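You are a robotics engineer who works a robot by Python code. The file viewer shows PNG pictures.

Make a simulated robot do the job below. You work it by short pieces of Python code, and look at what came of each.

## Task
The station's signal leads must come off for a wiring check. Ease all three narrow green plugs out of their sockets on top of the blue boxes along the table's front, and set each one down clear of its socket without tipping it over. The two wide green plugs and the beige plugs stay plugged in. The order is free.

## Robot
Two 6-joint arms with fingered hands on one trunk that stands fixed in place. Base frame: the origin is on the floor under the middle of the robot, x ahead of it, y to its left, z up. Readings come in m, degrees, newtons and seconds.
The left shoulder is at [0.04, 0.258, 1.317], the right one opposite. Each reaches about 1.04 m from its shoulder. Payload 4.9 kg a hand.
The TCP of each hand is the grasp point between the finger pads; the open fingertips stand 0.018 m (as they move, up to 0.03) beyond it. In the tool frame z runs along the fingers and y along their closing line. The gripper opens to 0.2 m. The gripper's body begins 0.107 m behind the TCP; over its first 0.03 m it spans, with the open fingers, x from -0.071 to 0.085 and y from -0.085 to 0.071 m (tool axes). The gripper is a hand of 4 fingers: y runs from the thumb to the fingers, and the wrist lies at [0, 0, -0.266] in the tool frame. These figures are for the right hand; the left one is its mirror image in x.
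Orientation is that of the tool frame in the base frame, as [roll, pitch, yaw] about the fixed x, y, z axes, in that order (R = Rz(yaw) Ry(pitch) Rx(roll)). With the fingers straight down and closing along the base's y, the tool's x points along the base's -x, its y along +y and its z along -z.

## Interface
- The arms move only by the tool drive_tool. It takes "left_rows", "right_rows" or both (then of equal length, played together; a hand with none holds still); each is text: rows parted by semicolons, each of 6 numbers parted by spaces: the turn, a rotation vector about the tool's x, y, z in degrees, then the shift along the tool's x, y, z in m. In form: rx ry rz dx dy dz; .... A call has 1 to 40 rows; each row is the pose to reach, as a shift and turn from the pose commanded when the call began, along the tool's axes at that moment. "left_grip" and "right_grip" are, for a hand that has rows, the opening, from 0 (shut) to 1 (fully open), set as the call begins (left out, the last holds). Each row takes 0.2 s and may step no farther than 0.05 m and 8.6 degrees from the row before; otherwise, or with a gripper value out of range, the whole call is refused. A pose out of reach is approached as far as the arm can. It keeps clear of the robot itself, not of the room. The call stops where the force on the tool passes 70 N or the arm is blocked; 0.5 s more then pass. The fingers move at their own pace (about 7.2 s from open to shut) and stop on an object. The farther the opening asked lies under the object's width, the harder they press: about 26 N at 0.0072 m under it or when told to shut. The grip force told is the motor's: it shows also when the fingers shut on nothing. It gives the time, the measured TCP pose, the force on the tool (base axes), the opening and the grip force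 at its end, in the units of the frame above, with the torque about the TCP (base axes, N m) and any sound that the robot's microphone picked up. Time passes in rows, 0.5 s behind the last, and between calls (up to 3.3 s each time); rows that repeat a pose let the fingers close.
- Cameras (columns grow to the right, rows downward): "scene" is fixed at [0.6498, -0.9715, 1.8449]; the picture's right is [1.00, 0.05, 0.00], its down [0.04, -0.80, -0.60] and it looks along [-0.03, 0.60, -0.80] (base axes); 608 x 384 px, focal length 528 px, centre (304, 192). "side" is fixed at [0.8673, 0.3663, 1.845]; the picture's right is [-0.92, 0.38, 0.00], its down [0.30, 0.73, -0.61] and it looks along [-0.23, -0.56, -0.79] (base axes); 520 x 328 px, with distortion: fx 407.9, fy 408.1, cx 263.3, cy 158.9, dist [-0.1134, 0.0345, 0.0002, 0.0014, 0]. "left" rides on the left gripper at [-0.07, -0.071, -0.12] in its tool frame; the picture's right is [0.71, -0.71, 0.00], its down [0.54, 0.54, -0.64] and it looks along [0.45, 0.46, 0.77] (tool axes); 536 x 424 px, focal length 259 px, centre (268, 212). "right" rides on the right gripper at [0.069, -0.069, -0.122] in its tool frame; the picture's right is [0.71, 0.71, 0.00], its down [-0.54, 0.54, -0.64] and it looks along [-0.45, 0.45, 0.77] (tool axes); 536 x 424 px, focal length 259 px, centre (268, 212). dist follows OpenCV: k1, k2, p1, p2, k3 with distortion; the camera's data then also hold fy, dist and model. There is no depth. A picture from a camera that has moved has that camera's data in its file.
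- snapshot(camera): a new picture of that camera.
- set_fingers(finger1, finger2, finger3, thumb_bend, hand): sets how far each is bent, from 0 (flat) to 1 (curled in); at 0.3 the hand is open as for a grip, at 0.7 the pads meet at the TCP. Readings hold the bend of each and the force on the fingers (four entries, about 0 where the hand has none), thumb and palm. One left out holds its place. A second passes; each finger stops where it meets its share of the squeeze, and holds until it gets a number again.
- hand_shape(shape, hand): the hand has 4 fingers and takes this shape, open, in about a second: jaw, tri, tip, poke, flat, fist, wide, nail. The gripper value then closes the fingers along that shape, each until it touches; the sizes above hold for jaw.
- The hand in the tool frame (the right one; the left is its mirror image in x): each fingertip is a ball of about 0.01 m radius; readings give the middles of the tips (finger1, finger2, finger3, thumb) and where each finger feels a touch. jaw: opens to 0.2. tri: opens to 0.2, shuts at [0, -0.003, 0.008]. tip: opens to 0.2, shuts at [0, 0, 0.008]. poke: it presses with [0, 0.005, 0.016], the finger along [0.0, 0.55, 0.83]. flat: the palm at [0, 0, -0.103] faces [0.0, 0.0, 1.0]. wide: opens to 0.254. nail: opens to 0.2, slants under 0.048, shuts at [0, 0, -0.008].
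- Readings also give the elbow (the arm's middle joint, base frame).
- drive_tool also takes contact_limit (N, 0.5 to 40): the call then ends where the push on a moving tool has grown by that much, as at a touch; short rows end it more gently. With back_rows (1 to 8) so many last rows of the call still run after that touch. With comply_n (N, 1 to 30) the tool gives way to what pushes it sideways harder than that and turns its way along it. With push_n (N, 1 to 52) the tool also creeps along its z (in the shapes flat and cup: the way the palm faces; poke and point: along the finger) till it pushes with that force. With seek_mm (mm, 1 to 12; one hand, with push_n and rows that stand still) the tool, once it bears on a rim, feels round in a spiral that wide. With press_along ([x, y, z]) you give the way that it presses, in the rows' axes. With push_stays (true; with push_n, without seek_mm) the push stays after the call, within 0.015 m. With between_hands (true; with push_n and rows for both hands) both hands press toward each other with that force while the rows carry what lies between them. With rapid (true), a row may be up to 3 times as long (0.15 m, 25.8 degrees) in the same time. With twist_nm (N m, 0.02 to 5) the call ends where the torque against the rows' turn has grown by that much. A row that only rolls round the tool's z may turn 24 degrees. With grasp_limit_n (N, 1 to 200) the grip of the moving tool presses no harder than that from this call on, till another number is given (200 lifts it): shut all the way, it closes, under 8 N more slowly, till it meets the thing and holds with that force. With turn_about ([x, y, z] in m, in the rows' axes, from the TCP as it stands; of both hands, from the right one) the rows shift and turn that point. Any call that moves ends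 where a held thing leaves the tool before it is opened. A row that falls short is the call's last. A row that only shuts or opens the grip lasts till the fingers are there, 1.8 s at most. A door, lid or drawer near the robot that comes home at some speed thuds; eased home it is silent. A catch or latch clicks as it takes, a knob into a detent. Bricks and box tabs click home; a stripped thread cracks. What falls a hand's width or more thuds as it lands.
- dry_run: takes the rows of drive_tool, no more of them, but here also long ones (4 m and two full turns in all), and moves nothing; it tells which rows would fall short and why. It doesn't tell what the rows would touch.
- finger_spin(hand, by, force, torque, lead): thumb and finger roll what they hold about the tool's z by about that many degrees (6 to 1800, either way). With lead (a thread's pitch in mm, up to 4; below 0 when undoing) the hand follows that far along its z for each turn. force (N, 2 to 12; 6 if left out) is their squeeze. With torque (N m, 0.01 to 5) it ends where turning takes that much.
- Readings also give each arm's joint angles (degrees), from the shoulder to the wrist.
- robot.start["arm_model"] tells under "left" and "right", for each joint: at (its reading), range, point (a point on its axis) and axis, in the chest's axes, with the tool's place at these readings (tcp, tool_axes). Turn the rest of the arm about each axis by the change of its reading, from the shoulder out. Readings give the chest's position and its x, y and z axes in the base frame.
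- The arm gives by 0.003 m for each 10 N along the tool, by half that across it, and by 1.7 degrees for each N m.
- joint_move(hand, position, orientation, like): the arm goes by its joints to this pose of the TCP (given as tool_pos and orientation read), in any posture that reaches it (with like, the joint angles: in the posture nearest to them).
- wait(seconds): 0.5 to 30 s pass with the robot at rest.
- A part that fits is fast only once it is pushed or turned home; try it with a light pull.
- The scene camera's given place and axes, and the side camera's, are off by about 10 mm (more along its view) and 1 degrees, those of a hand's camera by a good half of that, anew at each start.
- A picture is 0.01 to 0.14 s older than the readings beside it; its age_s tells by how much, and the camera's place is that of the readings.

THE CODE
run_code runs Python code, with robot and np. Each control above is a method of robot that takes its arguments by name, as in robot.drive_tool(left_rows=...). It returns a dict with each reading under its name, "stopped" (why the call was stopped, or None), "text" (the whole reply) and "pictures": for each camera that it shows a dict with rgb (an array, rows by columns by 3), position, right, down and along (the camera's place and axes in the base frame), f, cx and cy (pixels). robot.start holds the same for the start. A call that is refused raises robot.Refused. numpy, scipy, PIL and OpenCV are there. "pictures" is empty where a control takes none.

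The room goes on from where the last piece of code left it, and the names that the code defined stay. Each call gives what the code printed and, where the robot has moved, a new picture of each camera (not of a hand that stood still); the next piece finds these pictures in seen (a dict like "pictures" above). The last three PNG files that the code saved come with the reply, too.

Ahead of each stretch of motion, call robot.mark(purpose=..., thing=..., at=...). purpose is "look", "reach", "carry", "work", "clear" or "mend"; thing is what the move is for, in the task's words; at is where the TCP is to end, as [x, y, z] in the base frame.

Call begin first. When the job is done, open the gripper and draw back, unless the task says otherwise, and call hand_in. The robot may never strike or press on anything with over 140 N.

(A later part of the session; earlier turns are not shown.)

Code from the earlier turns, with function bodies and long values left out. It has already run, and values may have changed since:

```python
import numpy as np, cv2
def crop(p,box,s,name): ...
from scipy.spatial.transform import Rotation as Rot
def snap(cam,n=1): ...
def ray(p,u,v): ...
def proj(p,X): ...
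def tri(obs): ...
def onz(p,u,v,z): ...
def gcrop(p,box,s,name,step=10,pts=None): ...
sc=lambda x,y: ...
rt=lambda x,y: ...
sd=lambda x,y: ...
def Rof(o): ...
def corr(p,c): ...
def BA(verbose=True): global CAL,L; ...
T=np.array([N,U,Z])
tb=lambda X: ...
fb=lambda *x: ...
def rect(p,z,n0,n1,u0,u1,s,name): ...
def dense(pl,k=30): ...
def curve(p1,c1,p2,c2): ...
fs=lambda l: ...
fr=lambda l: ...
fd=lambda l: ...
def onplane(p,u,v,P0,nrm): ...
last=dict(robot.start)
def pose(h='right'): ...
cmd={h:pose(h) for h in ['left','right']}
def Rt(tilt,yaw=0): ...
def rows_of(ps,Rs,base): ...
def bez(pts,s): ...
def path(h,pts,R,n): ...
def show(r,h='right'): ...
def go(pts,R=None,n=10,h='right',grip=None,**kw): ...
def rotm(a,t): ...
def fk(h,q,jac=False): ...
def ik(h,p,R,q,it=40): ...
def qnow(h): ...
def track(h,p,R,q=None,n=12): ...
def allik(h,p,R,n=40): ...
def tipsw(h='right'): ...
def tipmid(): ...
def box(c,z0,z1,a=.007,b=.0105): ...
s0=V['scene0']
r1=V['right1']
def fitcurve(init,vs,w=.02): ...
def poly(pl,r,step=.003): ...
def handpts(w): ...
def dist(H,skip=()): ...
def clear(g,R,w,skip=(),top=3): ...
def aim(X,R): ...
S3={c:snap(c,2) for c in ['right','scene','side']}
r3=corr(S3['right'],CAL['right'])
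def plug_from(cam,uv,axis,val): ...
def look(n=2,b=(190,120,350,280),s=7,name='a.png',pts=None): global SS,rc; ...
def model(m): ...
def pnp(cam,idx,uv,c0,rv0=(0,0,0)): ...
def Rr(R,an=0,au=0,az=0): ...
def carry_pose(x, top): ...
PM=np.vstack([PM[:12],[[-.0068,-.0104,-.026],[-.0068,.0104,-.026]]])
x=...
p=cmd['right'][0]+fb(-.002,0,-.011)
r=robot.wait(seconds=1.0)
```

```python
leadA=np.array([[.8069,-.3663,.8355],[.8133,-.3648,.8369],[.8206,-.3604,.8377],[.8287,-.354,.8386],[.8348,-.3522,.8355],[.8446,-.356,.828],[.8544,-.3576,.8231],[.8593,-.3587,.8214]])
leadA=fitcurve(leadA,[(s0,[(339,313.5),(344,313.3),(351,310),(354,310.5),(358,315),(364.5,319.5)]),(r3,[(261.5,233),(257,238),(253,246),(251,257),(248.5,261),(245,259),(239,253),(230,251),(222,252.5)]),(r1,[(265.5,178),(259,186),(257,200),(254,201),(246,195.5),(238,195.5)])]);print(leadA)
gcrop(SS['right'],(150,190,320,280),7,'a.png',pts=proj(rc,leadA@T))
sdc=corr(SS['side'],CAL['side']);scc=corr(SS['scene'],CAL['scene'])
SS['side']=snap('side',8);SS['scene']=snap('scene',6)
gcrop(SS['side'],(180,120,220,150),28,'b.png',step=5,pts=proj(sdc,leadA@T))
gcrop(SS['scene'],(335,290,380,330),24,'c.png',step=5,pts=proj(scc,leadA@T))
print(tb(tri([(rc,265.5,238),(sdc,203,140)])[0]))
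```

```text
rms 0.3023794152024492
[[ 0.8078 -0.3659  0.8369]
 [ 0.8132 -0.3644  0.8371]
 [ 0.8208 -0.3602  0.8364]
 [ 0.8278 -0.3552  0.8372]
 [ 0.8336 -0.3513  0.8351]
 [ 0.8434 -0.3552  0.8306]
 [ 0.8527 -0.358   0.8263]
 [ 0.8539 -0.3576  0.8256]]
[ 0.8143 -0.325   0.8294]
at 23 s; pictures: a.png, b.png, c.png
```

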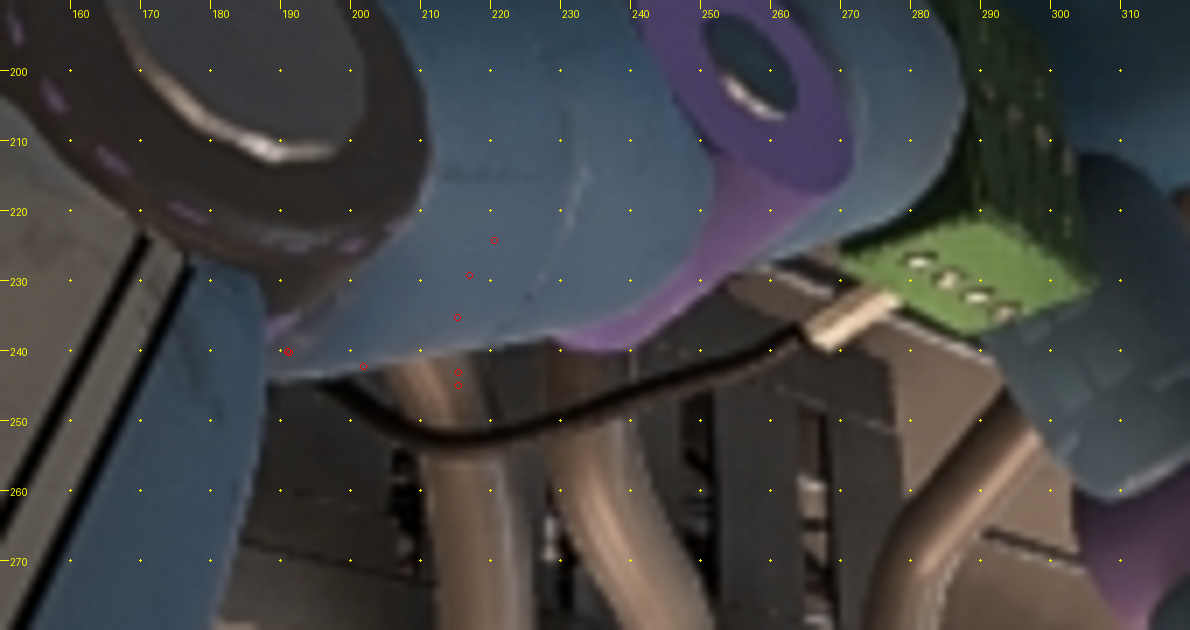

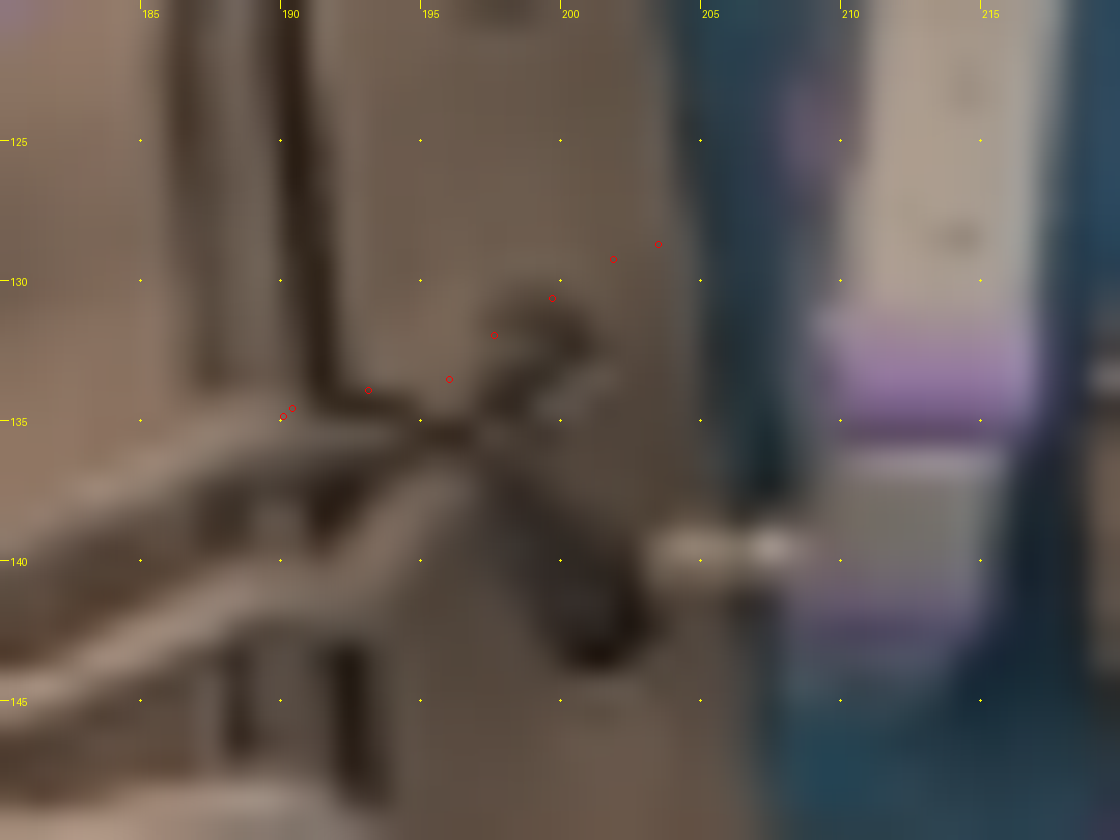

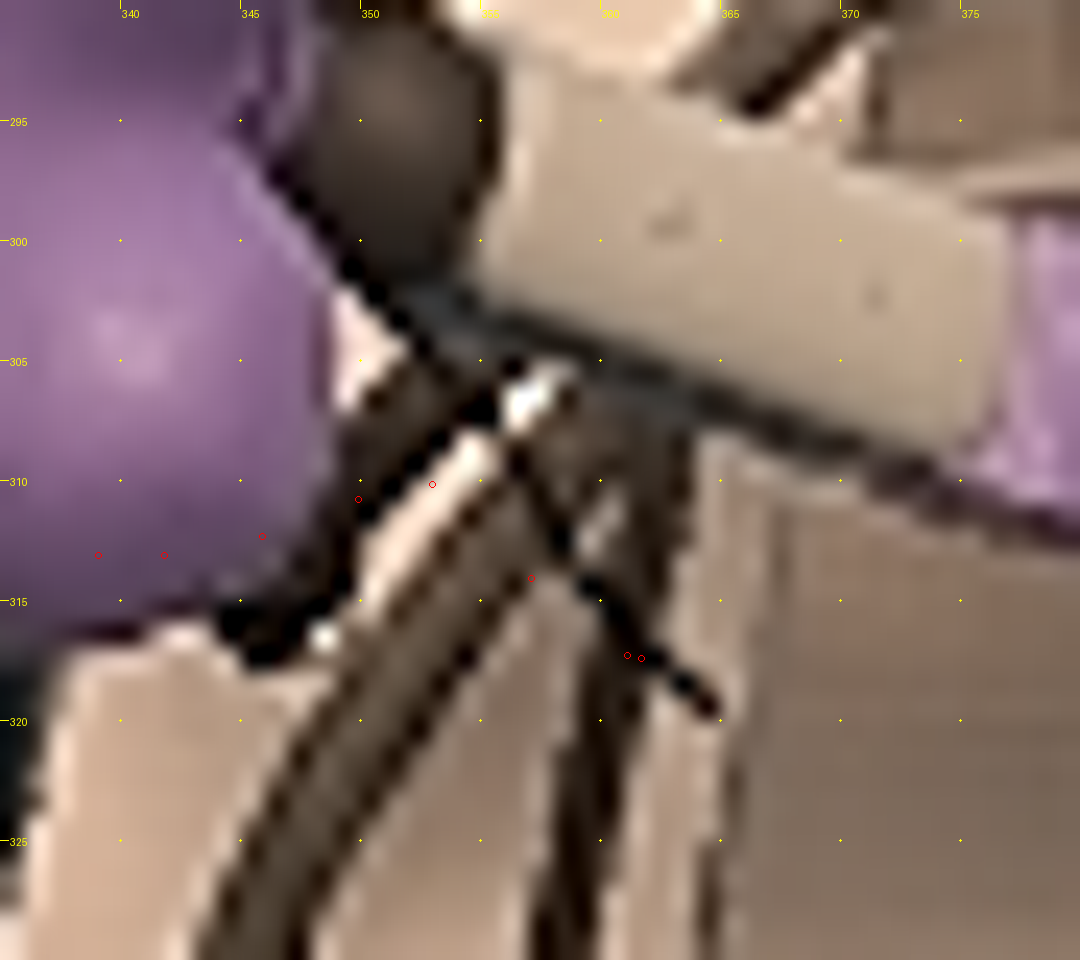

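```python
tw=tipsw(); c=(tw[1]+tw[3])/2; p0,R0=cmd['right']
dR=Rr(np.eye(3),0,0,-8); p=c+fb(.002,-.006,-.0008)+dR@(p0-c)
robot.mark(purpose='mend',thing='narrow green plug on the right blue box',at=[float(v) for v in p])
r=go([p0+[0,0,.003],p+[0,0,.005],p+[0,0,.002],p],dR@R0,9,contact_limit=3)
r=robot.wait(seconds=1.0); last.update(r); show(r); print('mean',tb(r['right_mean force']))
print([tb(t) for t in tipsw()])
look(b=(170,150,345,280),s=7)
```

```text
t 24.8 stopped None tb [ 0.7845 -0.3499  0.8297] ori [165.0, 10.1, 157.9] F(tb) [-0.4949  0.4063  2.2   ] Tq [0.08, -0.07, 0.03] w 0.1261 gf 15.0
  bend [0.0, 0.62, 0.08, 0.68] ff [0.0, 14.8, 0.1, 0.0, 14.6, 0.1] tips [[0.1398, -0.0007, -0.0096], [0.0002, 0.0271, 0.0127], [-0.1388, 0.0011, -0.0098], [0.0004, -0.0061, 0.0013]]
  extra {'right_touch': [None, [-0.0003, 0.0211, 0.0089], None, [-0.0001, 0.0006, 0.0039]], "right joints allow a turn about the tool's z of": [220.0, -120.0]}
t 25.9 stopped None tb [ 0.7844 -0.3499  0.8297] ori [164.9, 10.1, 157.9] F(tb) [0.2406 1.2775 3.    ] Tq [0.04, -0.06, 0.02] w 0.1261 gf 15.0
  bend [0.0, 0.62, 0.08, 0.68] ff [0.1, 14.7, 0.1, 0.0, 14.7, 0.0] tips [[0.1398, -0.0007, -0.0096], [0.0002, 0.0271, 0.0127], [-0.1388, 0.0011, -0.0098], [0.0004, -0.0061, 0.0013]]
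  extra {'left_mean force': [-0.08, -0.32, -0.02], 'right_mean force': [-0.18, 0.53, 2.38], 'right_touch': [None, [0.0, 0.0207, 0.009], None, [-0.0002, -0.0001, 0.0041]]}
mean [-0.2859  0.4812  2.38  ]
[array([ 0.6468, -0.3285,  0.8141]), array([ 0.7903, -0.321 ,  0.8245]), array([ 0.9169, -0.3752,  0.8636]), array([ 0.7835, -0.3554,  0.8268])]
at 26 s; pictures: scene, right, side, a.png
```

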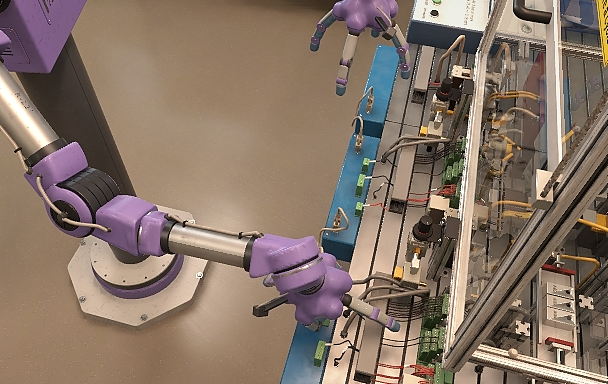

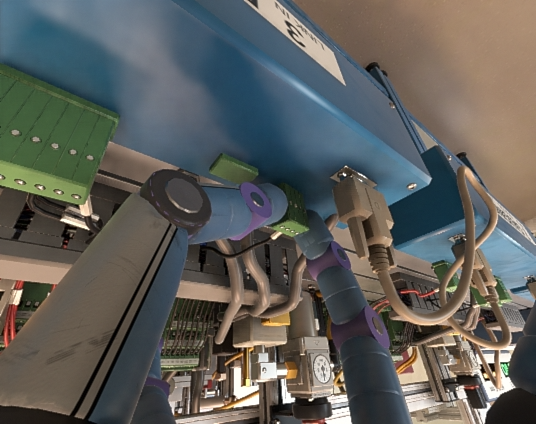

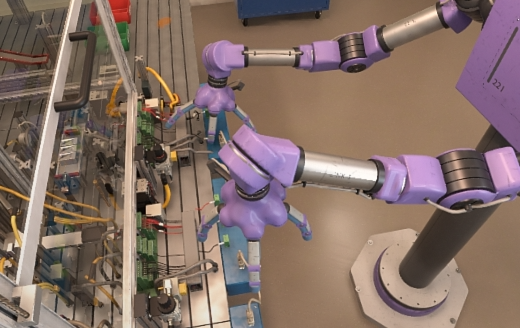

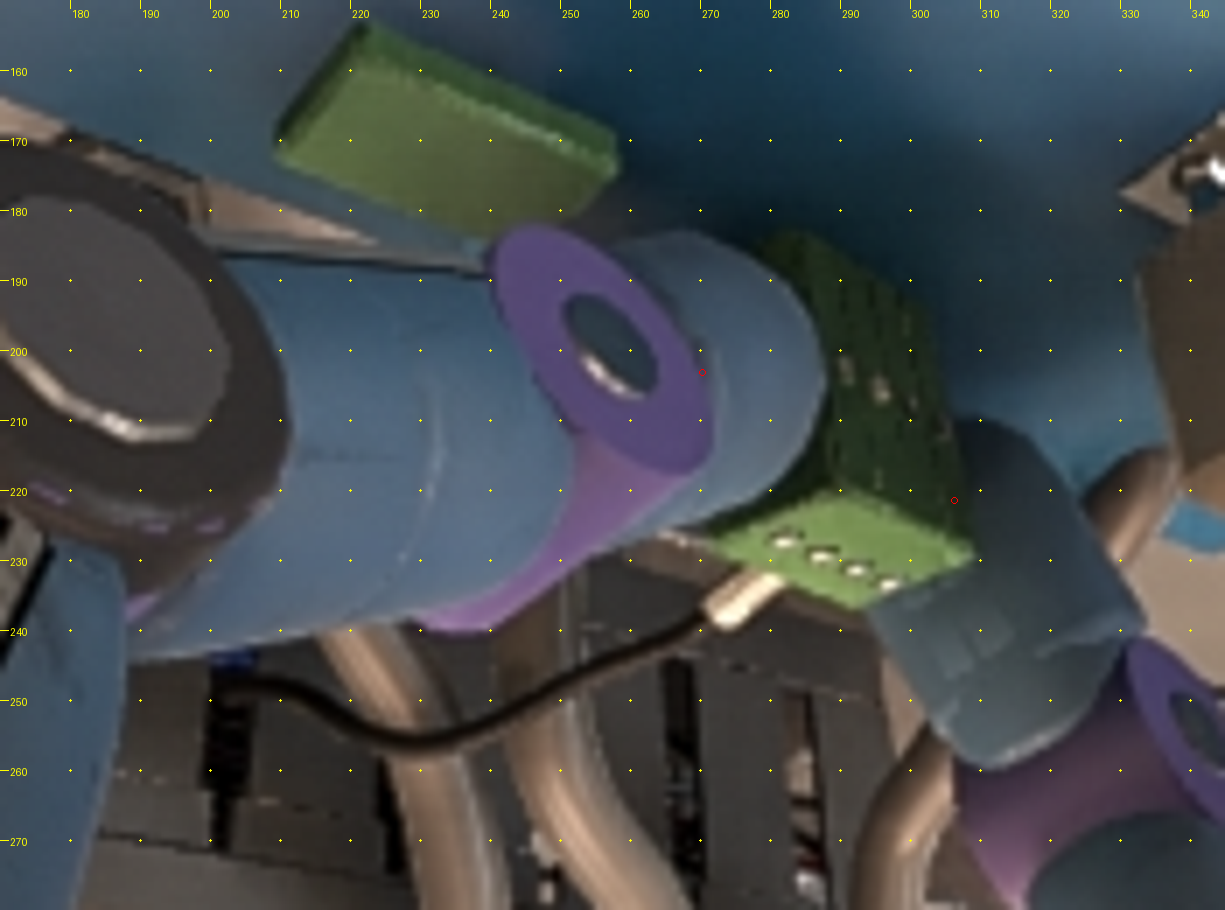

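```python
robot.mark(purpose='clear',thing='narrow green plug on the right blue box',at=[float(v) for v in cmd['right'][0]])
r=robot.set_fingers(finger2=.59,thumb_bend=.655,hand='right'); last.update(r); show(r)
print([tb(t) for t in tipsw()])
look(b=(170,150,345,280),s=7)
```

```text
t 27.1 stopped None tb [ 0.7849 -0.35    0.8303] ori [164.9, 10.1, 157.4] F(tb) [-1.5939  2.218   6.2   ] Tq [-0.03, 0.07, -0.05] w 0.1273 gf 4.0
  bend [0.0, 0.59, 0.08, 0.67] ff [0.1, 0.0, 0.0, 0.0, 6.9, 0.0] tips [[0.1398, -0.0007, -0.0096], [-0.0006, 0.0364, 0.0104], [-0.1388, 0.0011, -0.0098], [-0.0005, -0.0137, 0.0074]]
  extra {'left_mean force': [-0.03, -0.05, 0.05], 'right_mean force': [-0.09, 0.74, 2.86], 'right_touch': [None, None, None, [0.0021, -0.02, 0.0134]]}
[array([ 0.6475, -0.3274,  0.8147]), array([ 0.7926, -0.3129,  0.8299]), array([ 0.9173, -0.3764,  0.8642]), array([ 0.7852, -0.3616,  0.8198])]
at 27 s; pictures: scene, side, a.png
```

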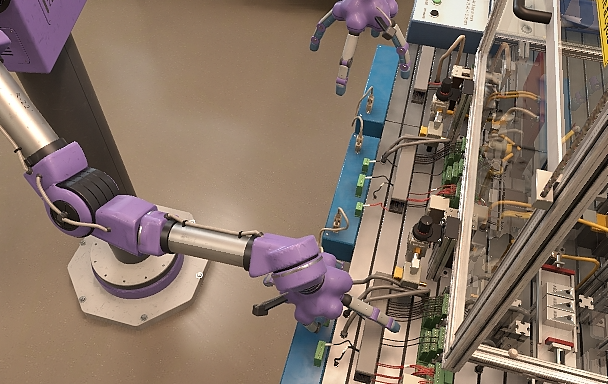

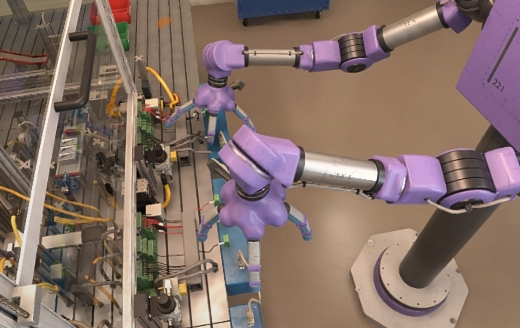

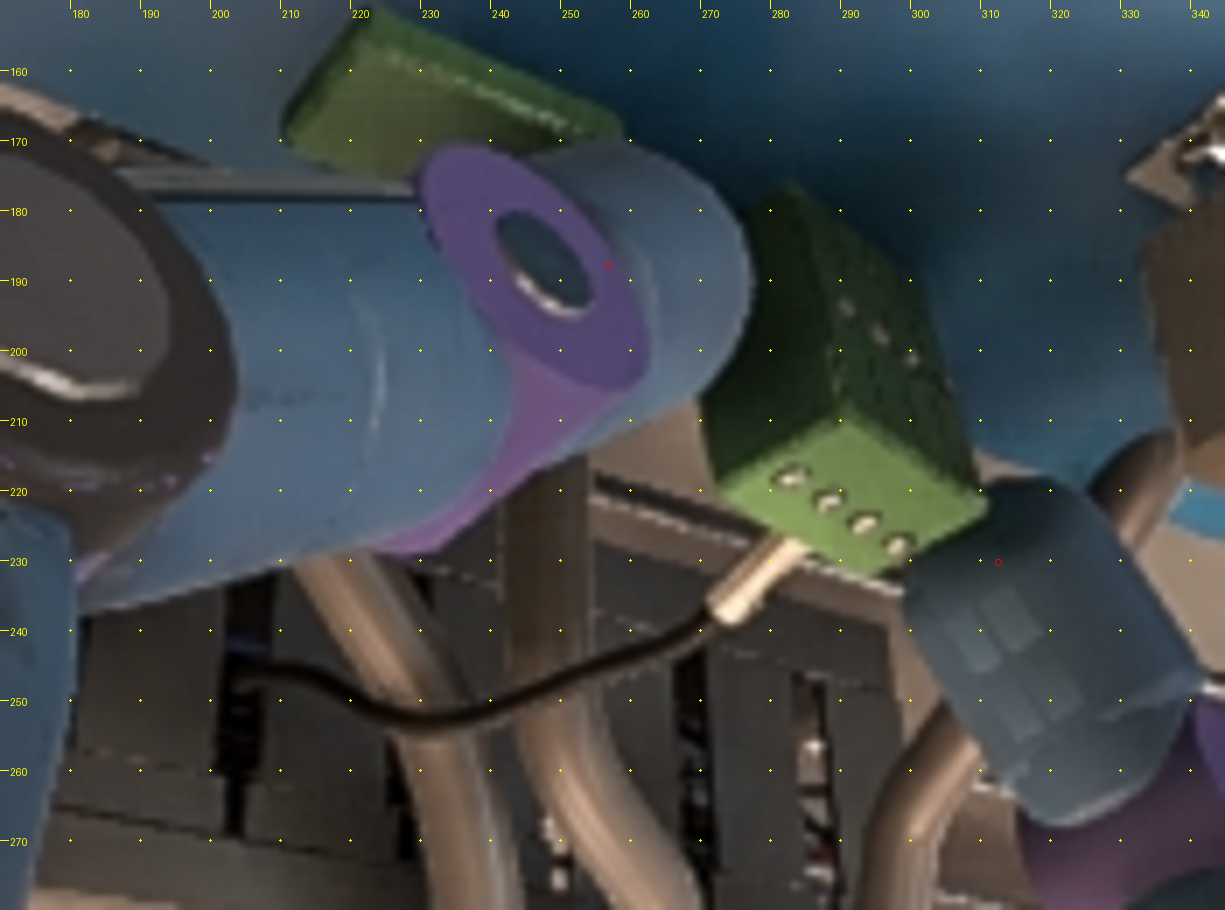

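```python
x=pnp(rc,[0,1,2,3,4,5,6,7,8,9,10,11,12,13],[(283,218),(288.5,221.5),(293.4,224.6),(298.2,227.7),(290.8,193.5),(295.8,197.7),(300.4,201),(305,204.5),(291.3,208.7),(311.7,222.3),(293.5,232.5),(272,220.2),(283,175.5),(300.5,188.5)],[.79,-.338,.835])
print('bottom on z',[tb(onz(rc,*uv,z)) for z in (.807,.809) for uv in [(283,175.5),(300.5,188.5),(223,150),(259,167)]])
g=SS['right'].copy(); g['rgb']=(255*(snap('right',10)['rgb']/255.)**.55).astype(np.uint8)
gcrop(g,(245,160,335,250),12,'a.png',pts=proj(rc,(Rot.from_rotvec(x[3:]).apply(PM)+x[:3])@T))
```

```text
top [ 0.7849 -0.3374  0.8343] rot(n,u,z) [ -1.6398  -6.8274 -14.3745] err 1.2974292134429106
bottom on z [array([ 0.7802, -0.3454,  0.807 ]), array([ 0.7841, -0.3275,  0.807 ]), array([ 0.7814, -0.3851,  0.807 ]), array([ 0.7819, -0.3618,  0.807 ]), array([ 0.7785, -0.347 ,  0.809 ]), array([ 0.7823, -0.3295,  0.809 ]), array([ 0.7796, -0.386 ,  0.809 ]), array([ 0.7801, -0.3631,  0.809 ])]
at 27 s; pictures: a.png
```

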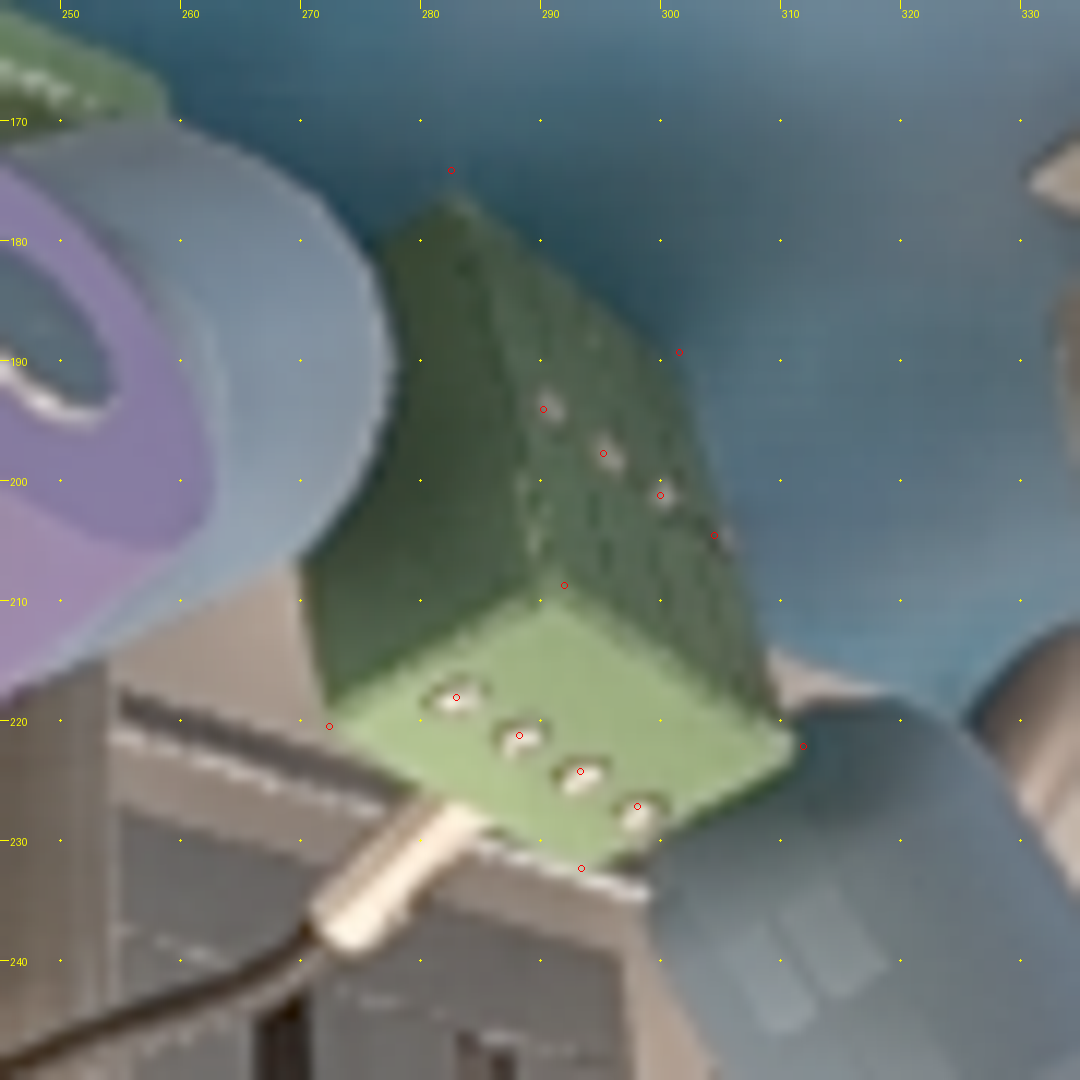

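```python
p0,R0=cmd['right']
p=p0+fb(0,.003,.065); Rn=Rr(Rt(9),8,0,-4)
n=12;t=np.arange(1,n+1)/n; s_=t*t*(3-2*t); w=np.clip((s_-.45)/.55,0,1); w=w*w*(3-2*w); rv=Rot.from_matrix(R0.T@Rn).as_rotvec()
ps=[p0+[0,0,.065*a]+fb(0,.003,0)*b for a,b in zip(s_,w)]; Rs=[R0@Rot.from_rotvec(rv*b).as_matrix() for b in w]
def play(ps,Rs,h='right',**kw):
    r=robot.drive_tool(**{h+'_rows':rows_of(ps,Rs,cmd[h])},**kw); last.update(r)
    cmd[h]=(ps[-1],Rs[-1]) if not r['stopped'] else pose(h); show(r,h); return r
robot.mark(purpose='clear',thing='narrow green plug on the right blue box',at=[float(v) for v in p])
r=play(ps,Rs)
look(4,b=(190,100,350,260),s=7)
gcrop(SS['scene'],(290,265,390,355),10,'b.png')
gcrop(SS['side'],(175,100,245,160),14,'c.png')
```

```text
t 29.7 stopped None tb [ 0.7839 -0.3474  0.8925] ori [172.1, 9.1, 163.0] F(tb) [-0.3142  0.0357 -0.3   ] Tq [-0.04, -0.01, -0.02] w 0.1284 gf 0.0
  bend [0.0, 0.59, 0.08, 0.65] ff [0.0, 0.1, 0.0, 0.0, 0.1, 0.0] tips [[0.1398, -0.0007, -0.0096], [0.0005, 0.036, 0.0082], [-0.1388, 0.0011, -0.0098], [-0.0009, -0.0214, 0.0077]]
  extra {"right joints allow a turn about the tool's z of": [210.0, -120.0]}
at 30 s; pictures: scene, right, side, a.png, b.png, c.png
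```

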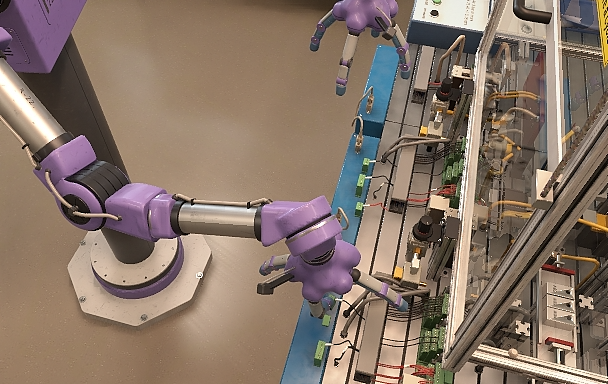

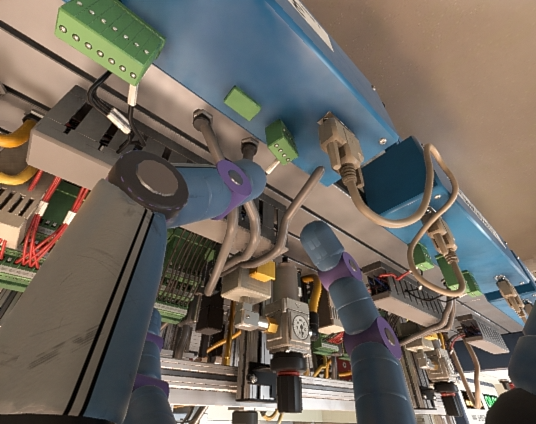

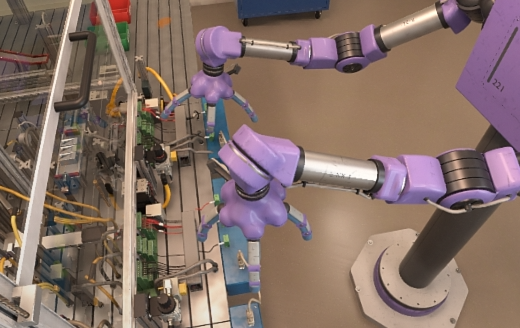

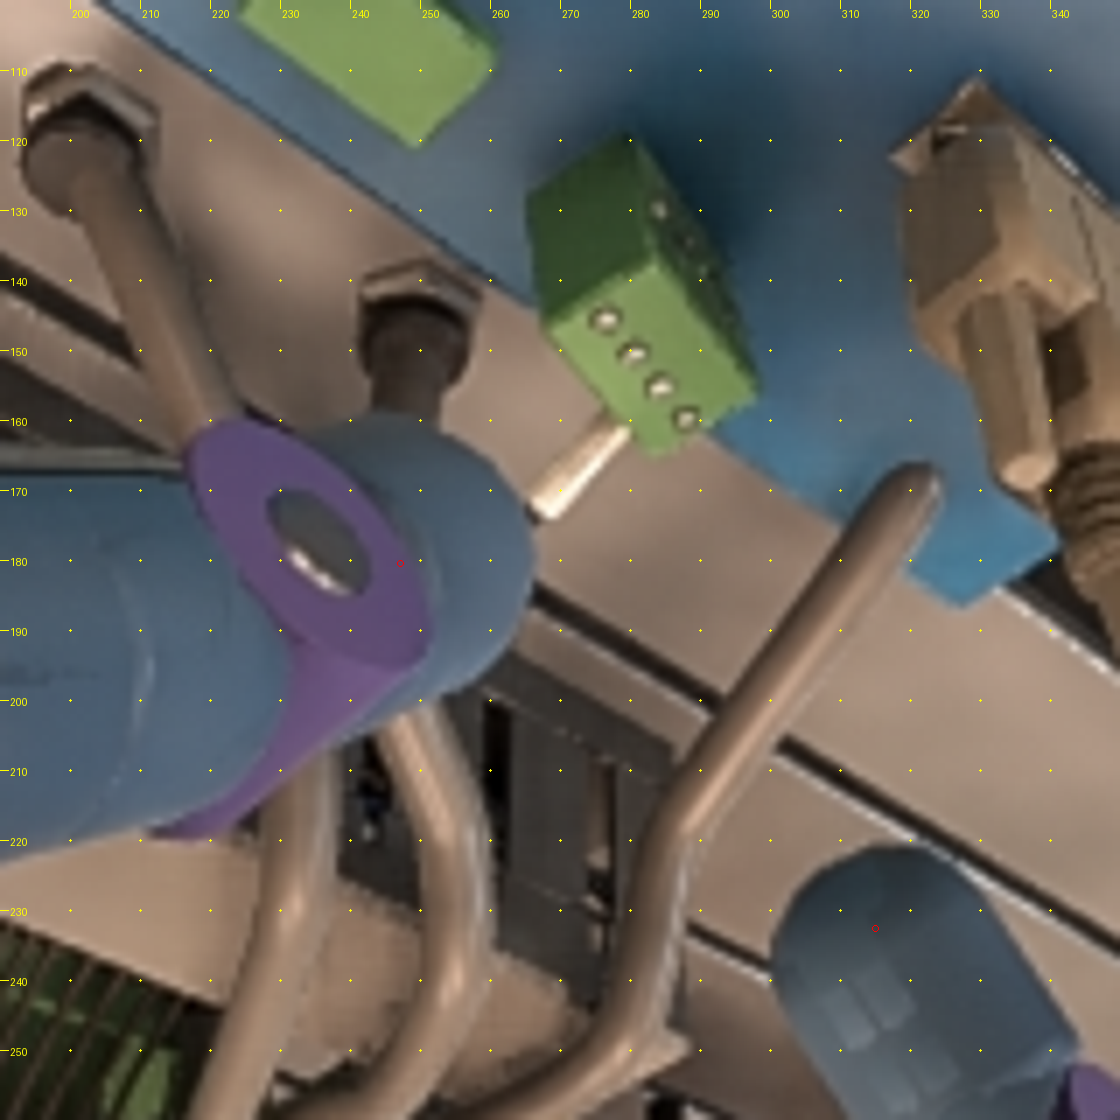

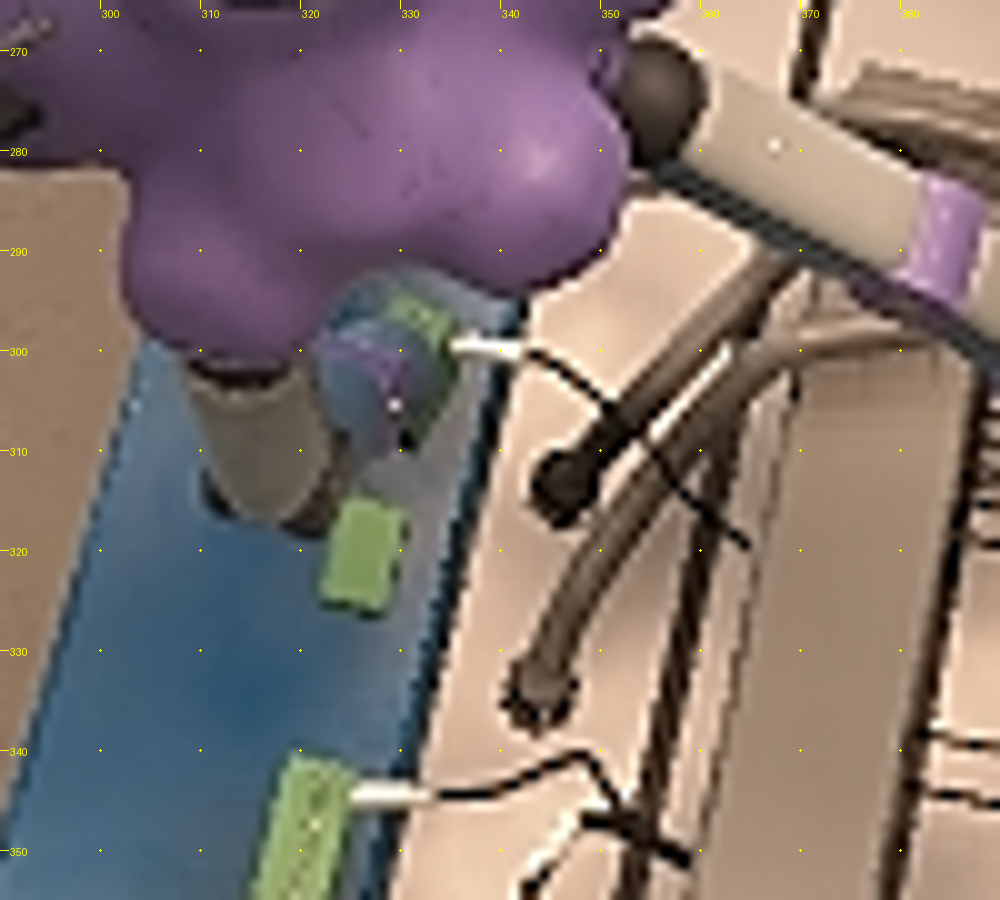

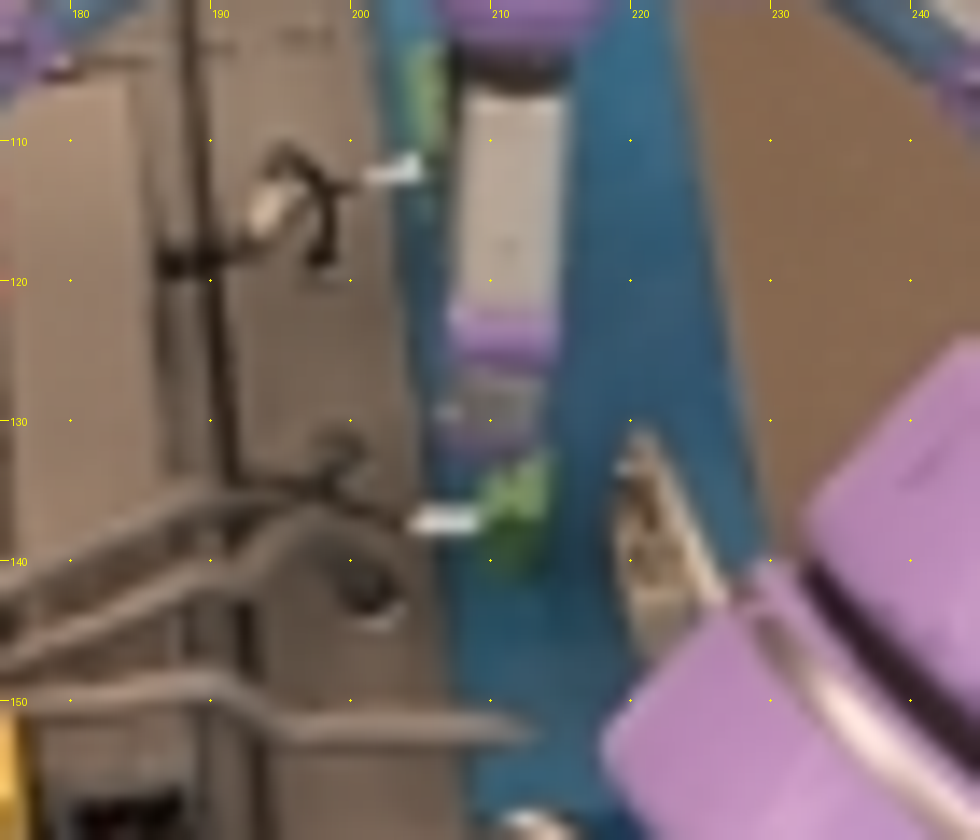

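```python
PM=np.vstack([PM[:12],[[-.0068,-.0104,-.0255],[-.0068,.0104,-.0255],[.0068,-.0104,-.0255],[.0068,.0104,-.0255]]])
SA=dict(SS); rA=rc
x=pnp(rc,[0,1,2,3,4,8,9,10,11,12,14],[(276.5,145.7),(280.5,150.6),(284.3,155.3),(288,159.7),(284.3,130),(283.4,136.5),(298.8,156),(283.5,166),(267.3,146.7),(280.3,118.2),(264.8,127.8)],[.785,-.338,.835])
print('bottom',[tb(onz(rc,*uv,.807)) for uv in [(280.3,118.2),(264.8,127.8)]])
print('top',[tb(onz(rc,*uv,.8345)) for uv in [(283.4,136.5),(298.8,156),(283.5,166),(267.3,146.7)]])
sdc=corr(SS['side'],CAL['side']);scc=corr(SS['scene'],CAL['scene'])
print('ferrule end',tb(tri([(rc,267.3,172.7),(sdc,204.2,137.3),(scc,342.3,300.2)])[0]))
gcrop(SS['right'],(370,225,500,320),9,'a.png')
gcrop(S3['right'],(385,310,500,400),9,'b.png')
gcrop(SS['right'],(215,75,315,185),10,'c.png',pts=proj(rc,(Rot.from_rotvec(x[3:]).apply(PM)+x[:3])@T))
```

```text
top [ 0.7853 -0.3383  0.8332] rot(n,u,z) [ -0.1429  -6.4929 -13.9907] err 0.49483446140459364
bottom [array([ 0.7791, -0.3468,  0.807 ]), array([ 0.793 , -0.3502,  0.807 ])]
top [array([ 0.7754, -0.348 ,  0.8345]), array([ 0.7802, -0.3282,  0.8345]), array([ 0.7943, -0.33  ,  0.8345]), array([ 0.7889, -0.3506,  0.8345])]
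ferrule end [ 0.8087 -0.3336  0.832 ]
at 30 s; pictures: a.png, b.png, c.png
```

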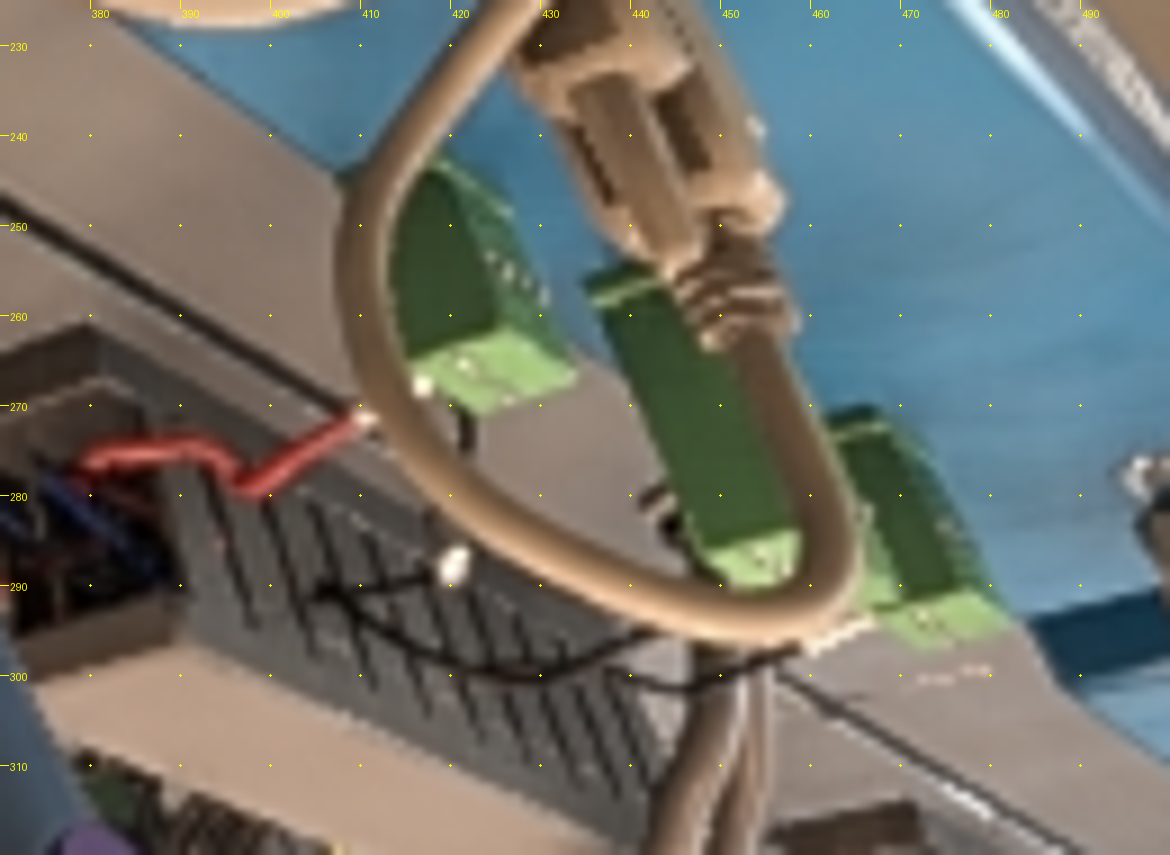

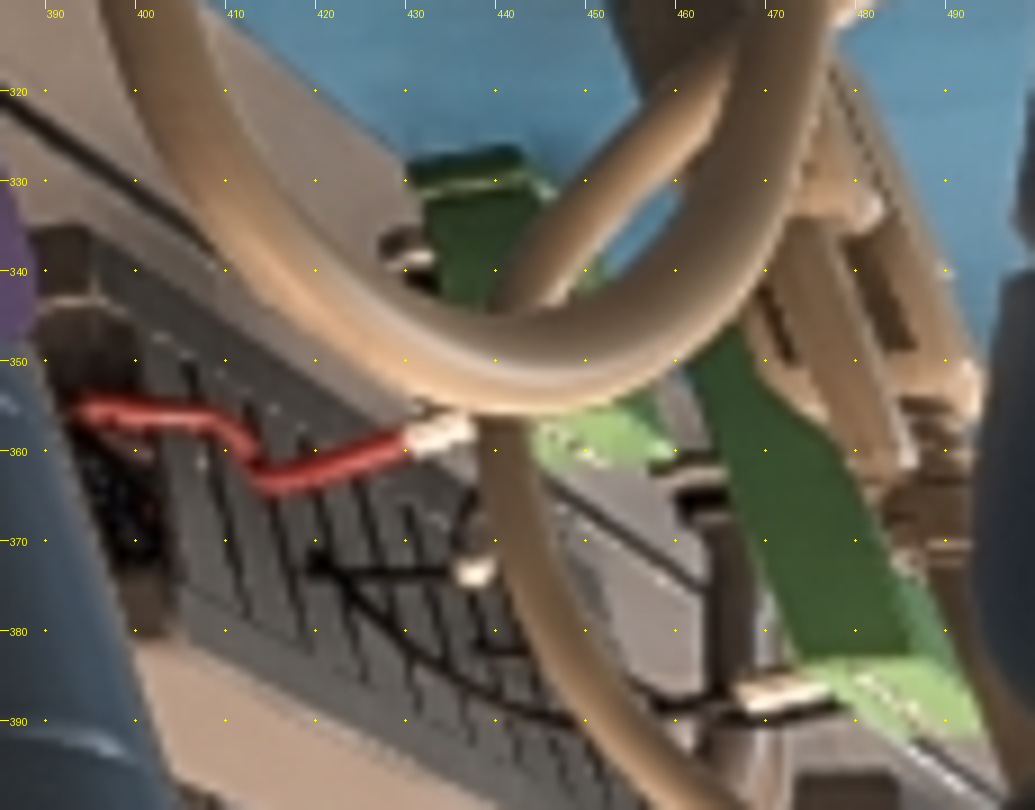

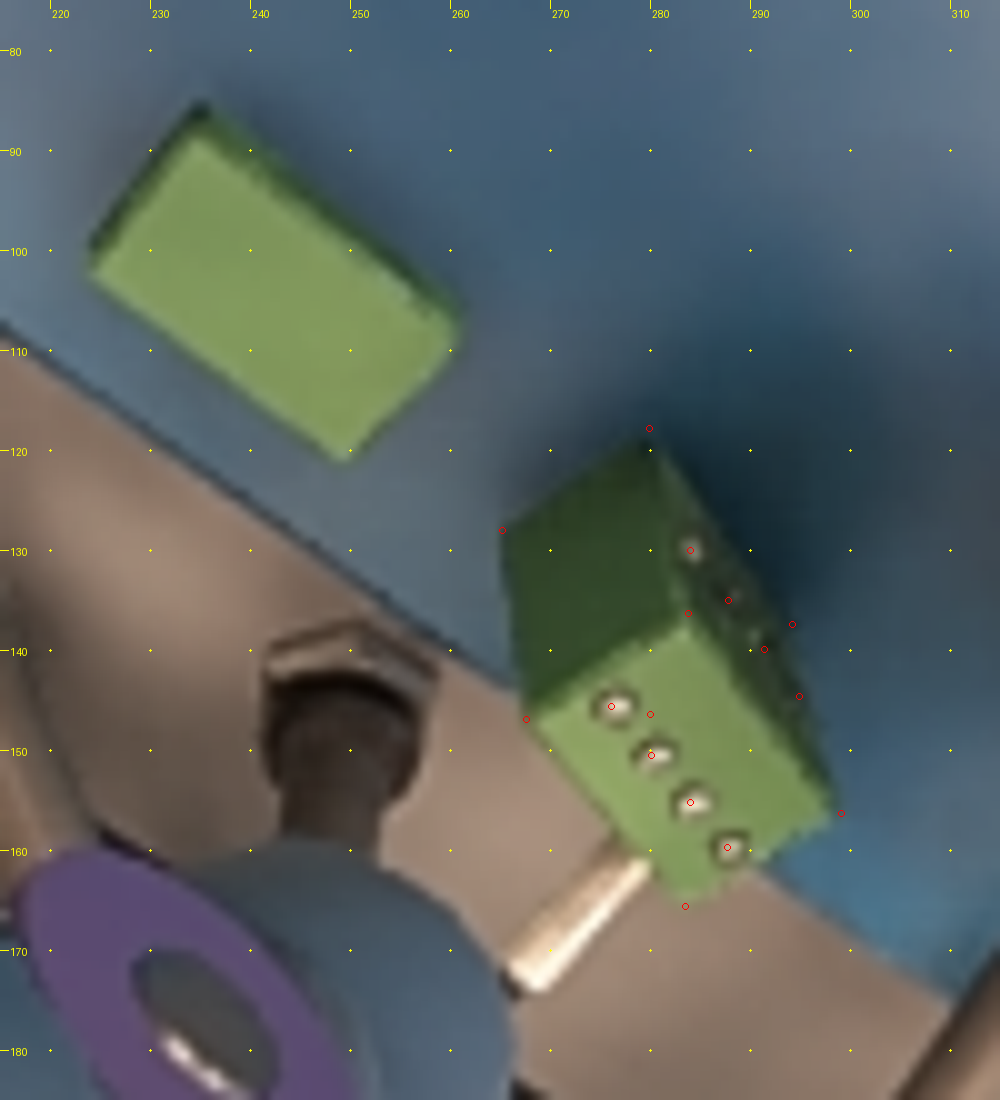

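```python
print('plugged in, view 1'); pnp(r1,[0,1,2,3,4,5,6,7,8,9,10,11,12,14],[(265.5,155.3),(270.4,160),(275.1,164.2),(279.9,168.4),(276.7,139.7),(281.4,144.4),(286.1,148.8),(290.6,153),(270.3,146.7),(289.8,164.5),(277.5,173.8),(257.8,156),(277,126.5),(266.8,134)],[.785,-.377,.838])
pN,RN=pose(); Rc=np.array([rc['right'],rc['down'],rc['along']]).T; HE=(RN.T@(rc['position']-pN),RN.T@Rc)
def camat(ptb,ori):
    R=Rof(ori) if np.ndim(ori)==1 else ori;q=dict(rc);q['position']=fb(ptb)+R@HE[0];q['right'],q['down'],q['along']=(R@HE[1]).T;return q
print(HE)
print('before release'); xb=pnp(camat([.7844,-.3499,.8297],[164.9,10.1,157.9]),[0,1,2,3,4,5,8,9,10,11,12,13],[(282,227),(287.4,229.2),(292.2,231.4),(297,233.2),(290.9,202.5),(296,205.5),(290.3,219.5),(309.7,229),(292,237.5),(271,226),(283.5,182.5),(301.5,194.5)],[.785,-.338,.835])
print((Rot.from_rotvec(xb[3:]).apply(PM[12:])+xb[:3]))
print('now\n',(Rot.from_rotvec(x[3:]).apply(PM[12:])+x[:3]))
cR=camat([.7849,-.35,.8303],[164.9,10.1,157.4])
ld=fitcurve(np.linspace([.809,-.334,.832],[.858,-.358,.823],9),[(cR,[(271,238.5),(266,242),(252,247),(240,251.5),(231,253),(222,251),(213,246.5),(207,245.7),(203,246.7)]),(scc,[(342.3,300.2),(346,302),(351,305.5),(355,310),(358,314),(364.5,319.5)])]);print(ld,np.linalg.norm(np.diff(ld,axis=0),axis=1).sum())
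h2=fitcurve([[.825,-.342,.805],[.83,-.338,.818],[.836,-.332,.83],[.846,-.32,.84]],[(cR,[(247.5,217),(248,235),(249,255),(254,270),(261,279)]),(scc,[(346,313.5),(352,307),(359,300.5),(368,291.5)]),(rc,[(249,150),(249,160),(246,200),(251,215),(254,235),(252,248)])]);print(h2)
h1=fitcurve([[.83,-.376,.805],[.835,-.362,.82],[.842,-.35,.832],[.85,-.337,.845]],[(cR,[(214,231),(222,240),(231,250),(234,265),(237,279)]),(scc,[(345,331),(350,320),(357,311),(364,303)]),(rc,[(202,124),(217,160),(231,210),(232,235),(228,255)])]);print(h1)
```

```text
plugged in, view 1
top [ 0.7859 -0.3753  0.8366] rot(n,u,z) [0.3503 1.2004 0.7189] err 1.1745021510215565
(array([ 0.0606, -0.0682, -0.1108]), array([[ 0.7105, -0.5428, -0.4478],
       [ 0.7036,  0.5442,  0.4569],
       [-0.0043, -0.6397,  0.7686]]))
before release
top [ 0.7907 -0.3336  0.8336] rot(n,u,z) [ -4.1532  -0.7338 -13.676 ] err 2.01214193727958
[[ 0.7818 -0.3439  0.8088]
 [ 0.7867 -0.3238  0.8073]
 [ 0.795  -0.3471  0.8091]
 [ 0.7999 -0.327   0.8076]]
now
 [[ 0.7791 -0.3471  0.807 ]
 [ 0.7841 -0.3269  0.8072]
 [ 0.7922 -0.3504  0.8085]
 [ 0.7972 -0.3302  0.8087]]
rms 0.12183773317529391
[[ 0.8097 -0.335   0.833 ]
 [ 0.8155 -0.3368  0.834 ]
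 [ 0.8213 -0.3395  0.8344]
 [ 0.8264 -0.3413  0.8345]
 [ 0.8332 -0.3468  0.8358]
 [ 0.8411 -0.3521  0.8333]
 [ 0.8473 -0.3551  0.8289]
 [ 0.8523 -0.3564  0.8259]
 [ 0.8576 -0.3582  0.8239]] 0.05675148426877917
rms 0.5118961381942296
[[ 0.8268 -0.3406  0.81  ]
 [ 0.8311 -0.3376  0.823 ]
 [ 0.8313 -0.3375  0.8241]
 [ 0.8456 -0.3223  0.8423]]
rms 0.46644082679628424
[[ 0.8338 -0.3638  0.824 ]
 [ 0.8338 -0.3638  0.824 ]
 [ 0.8377 -0.3592  0.8242]
 [ 0.8516 -0.3364  0.8445]]
at 30 s; pictures: none, as the robot has not moved
```

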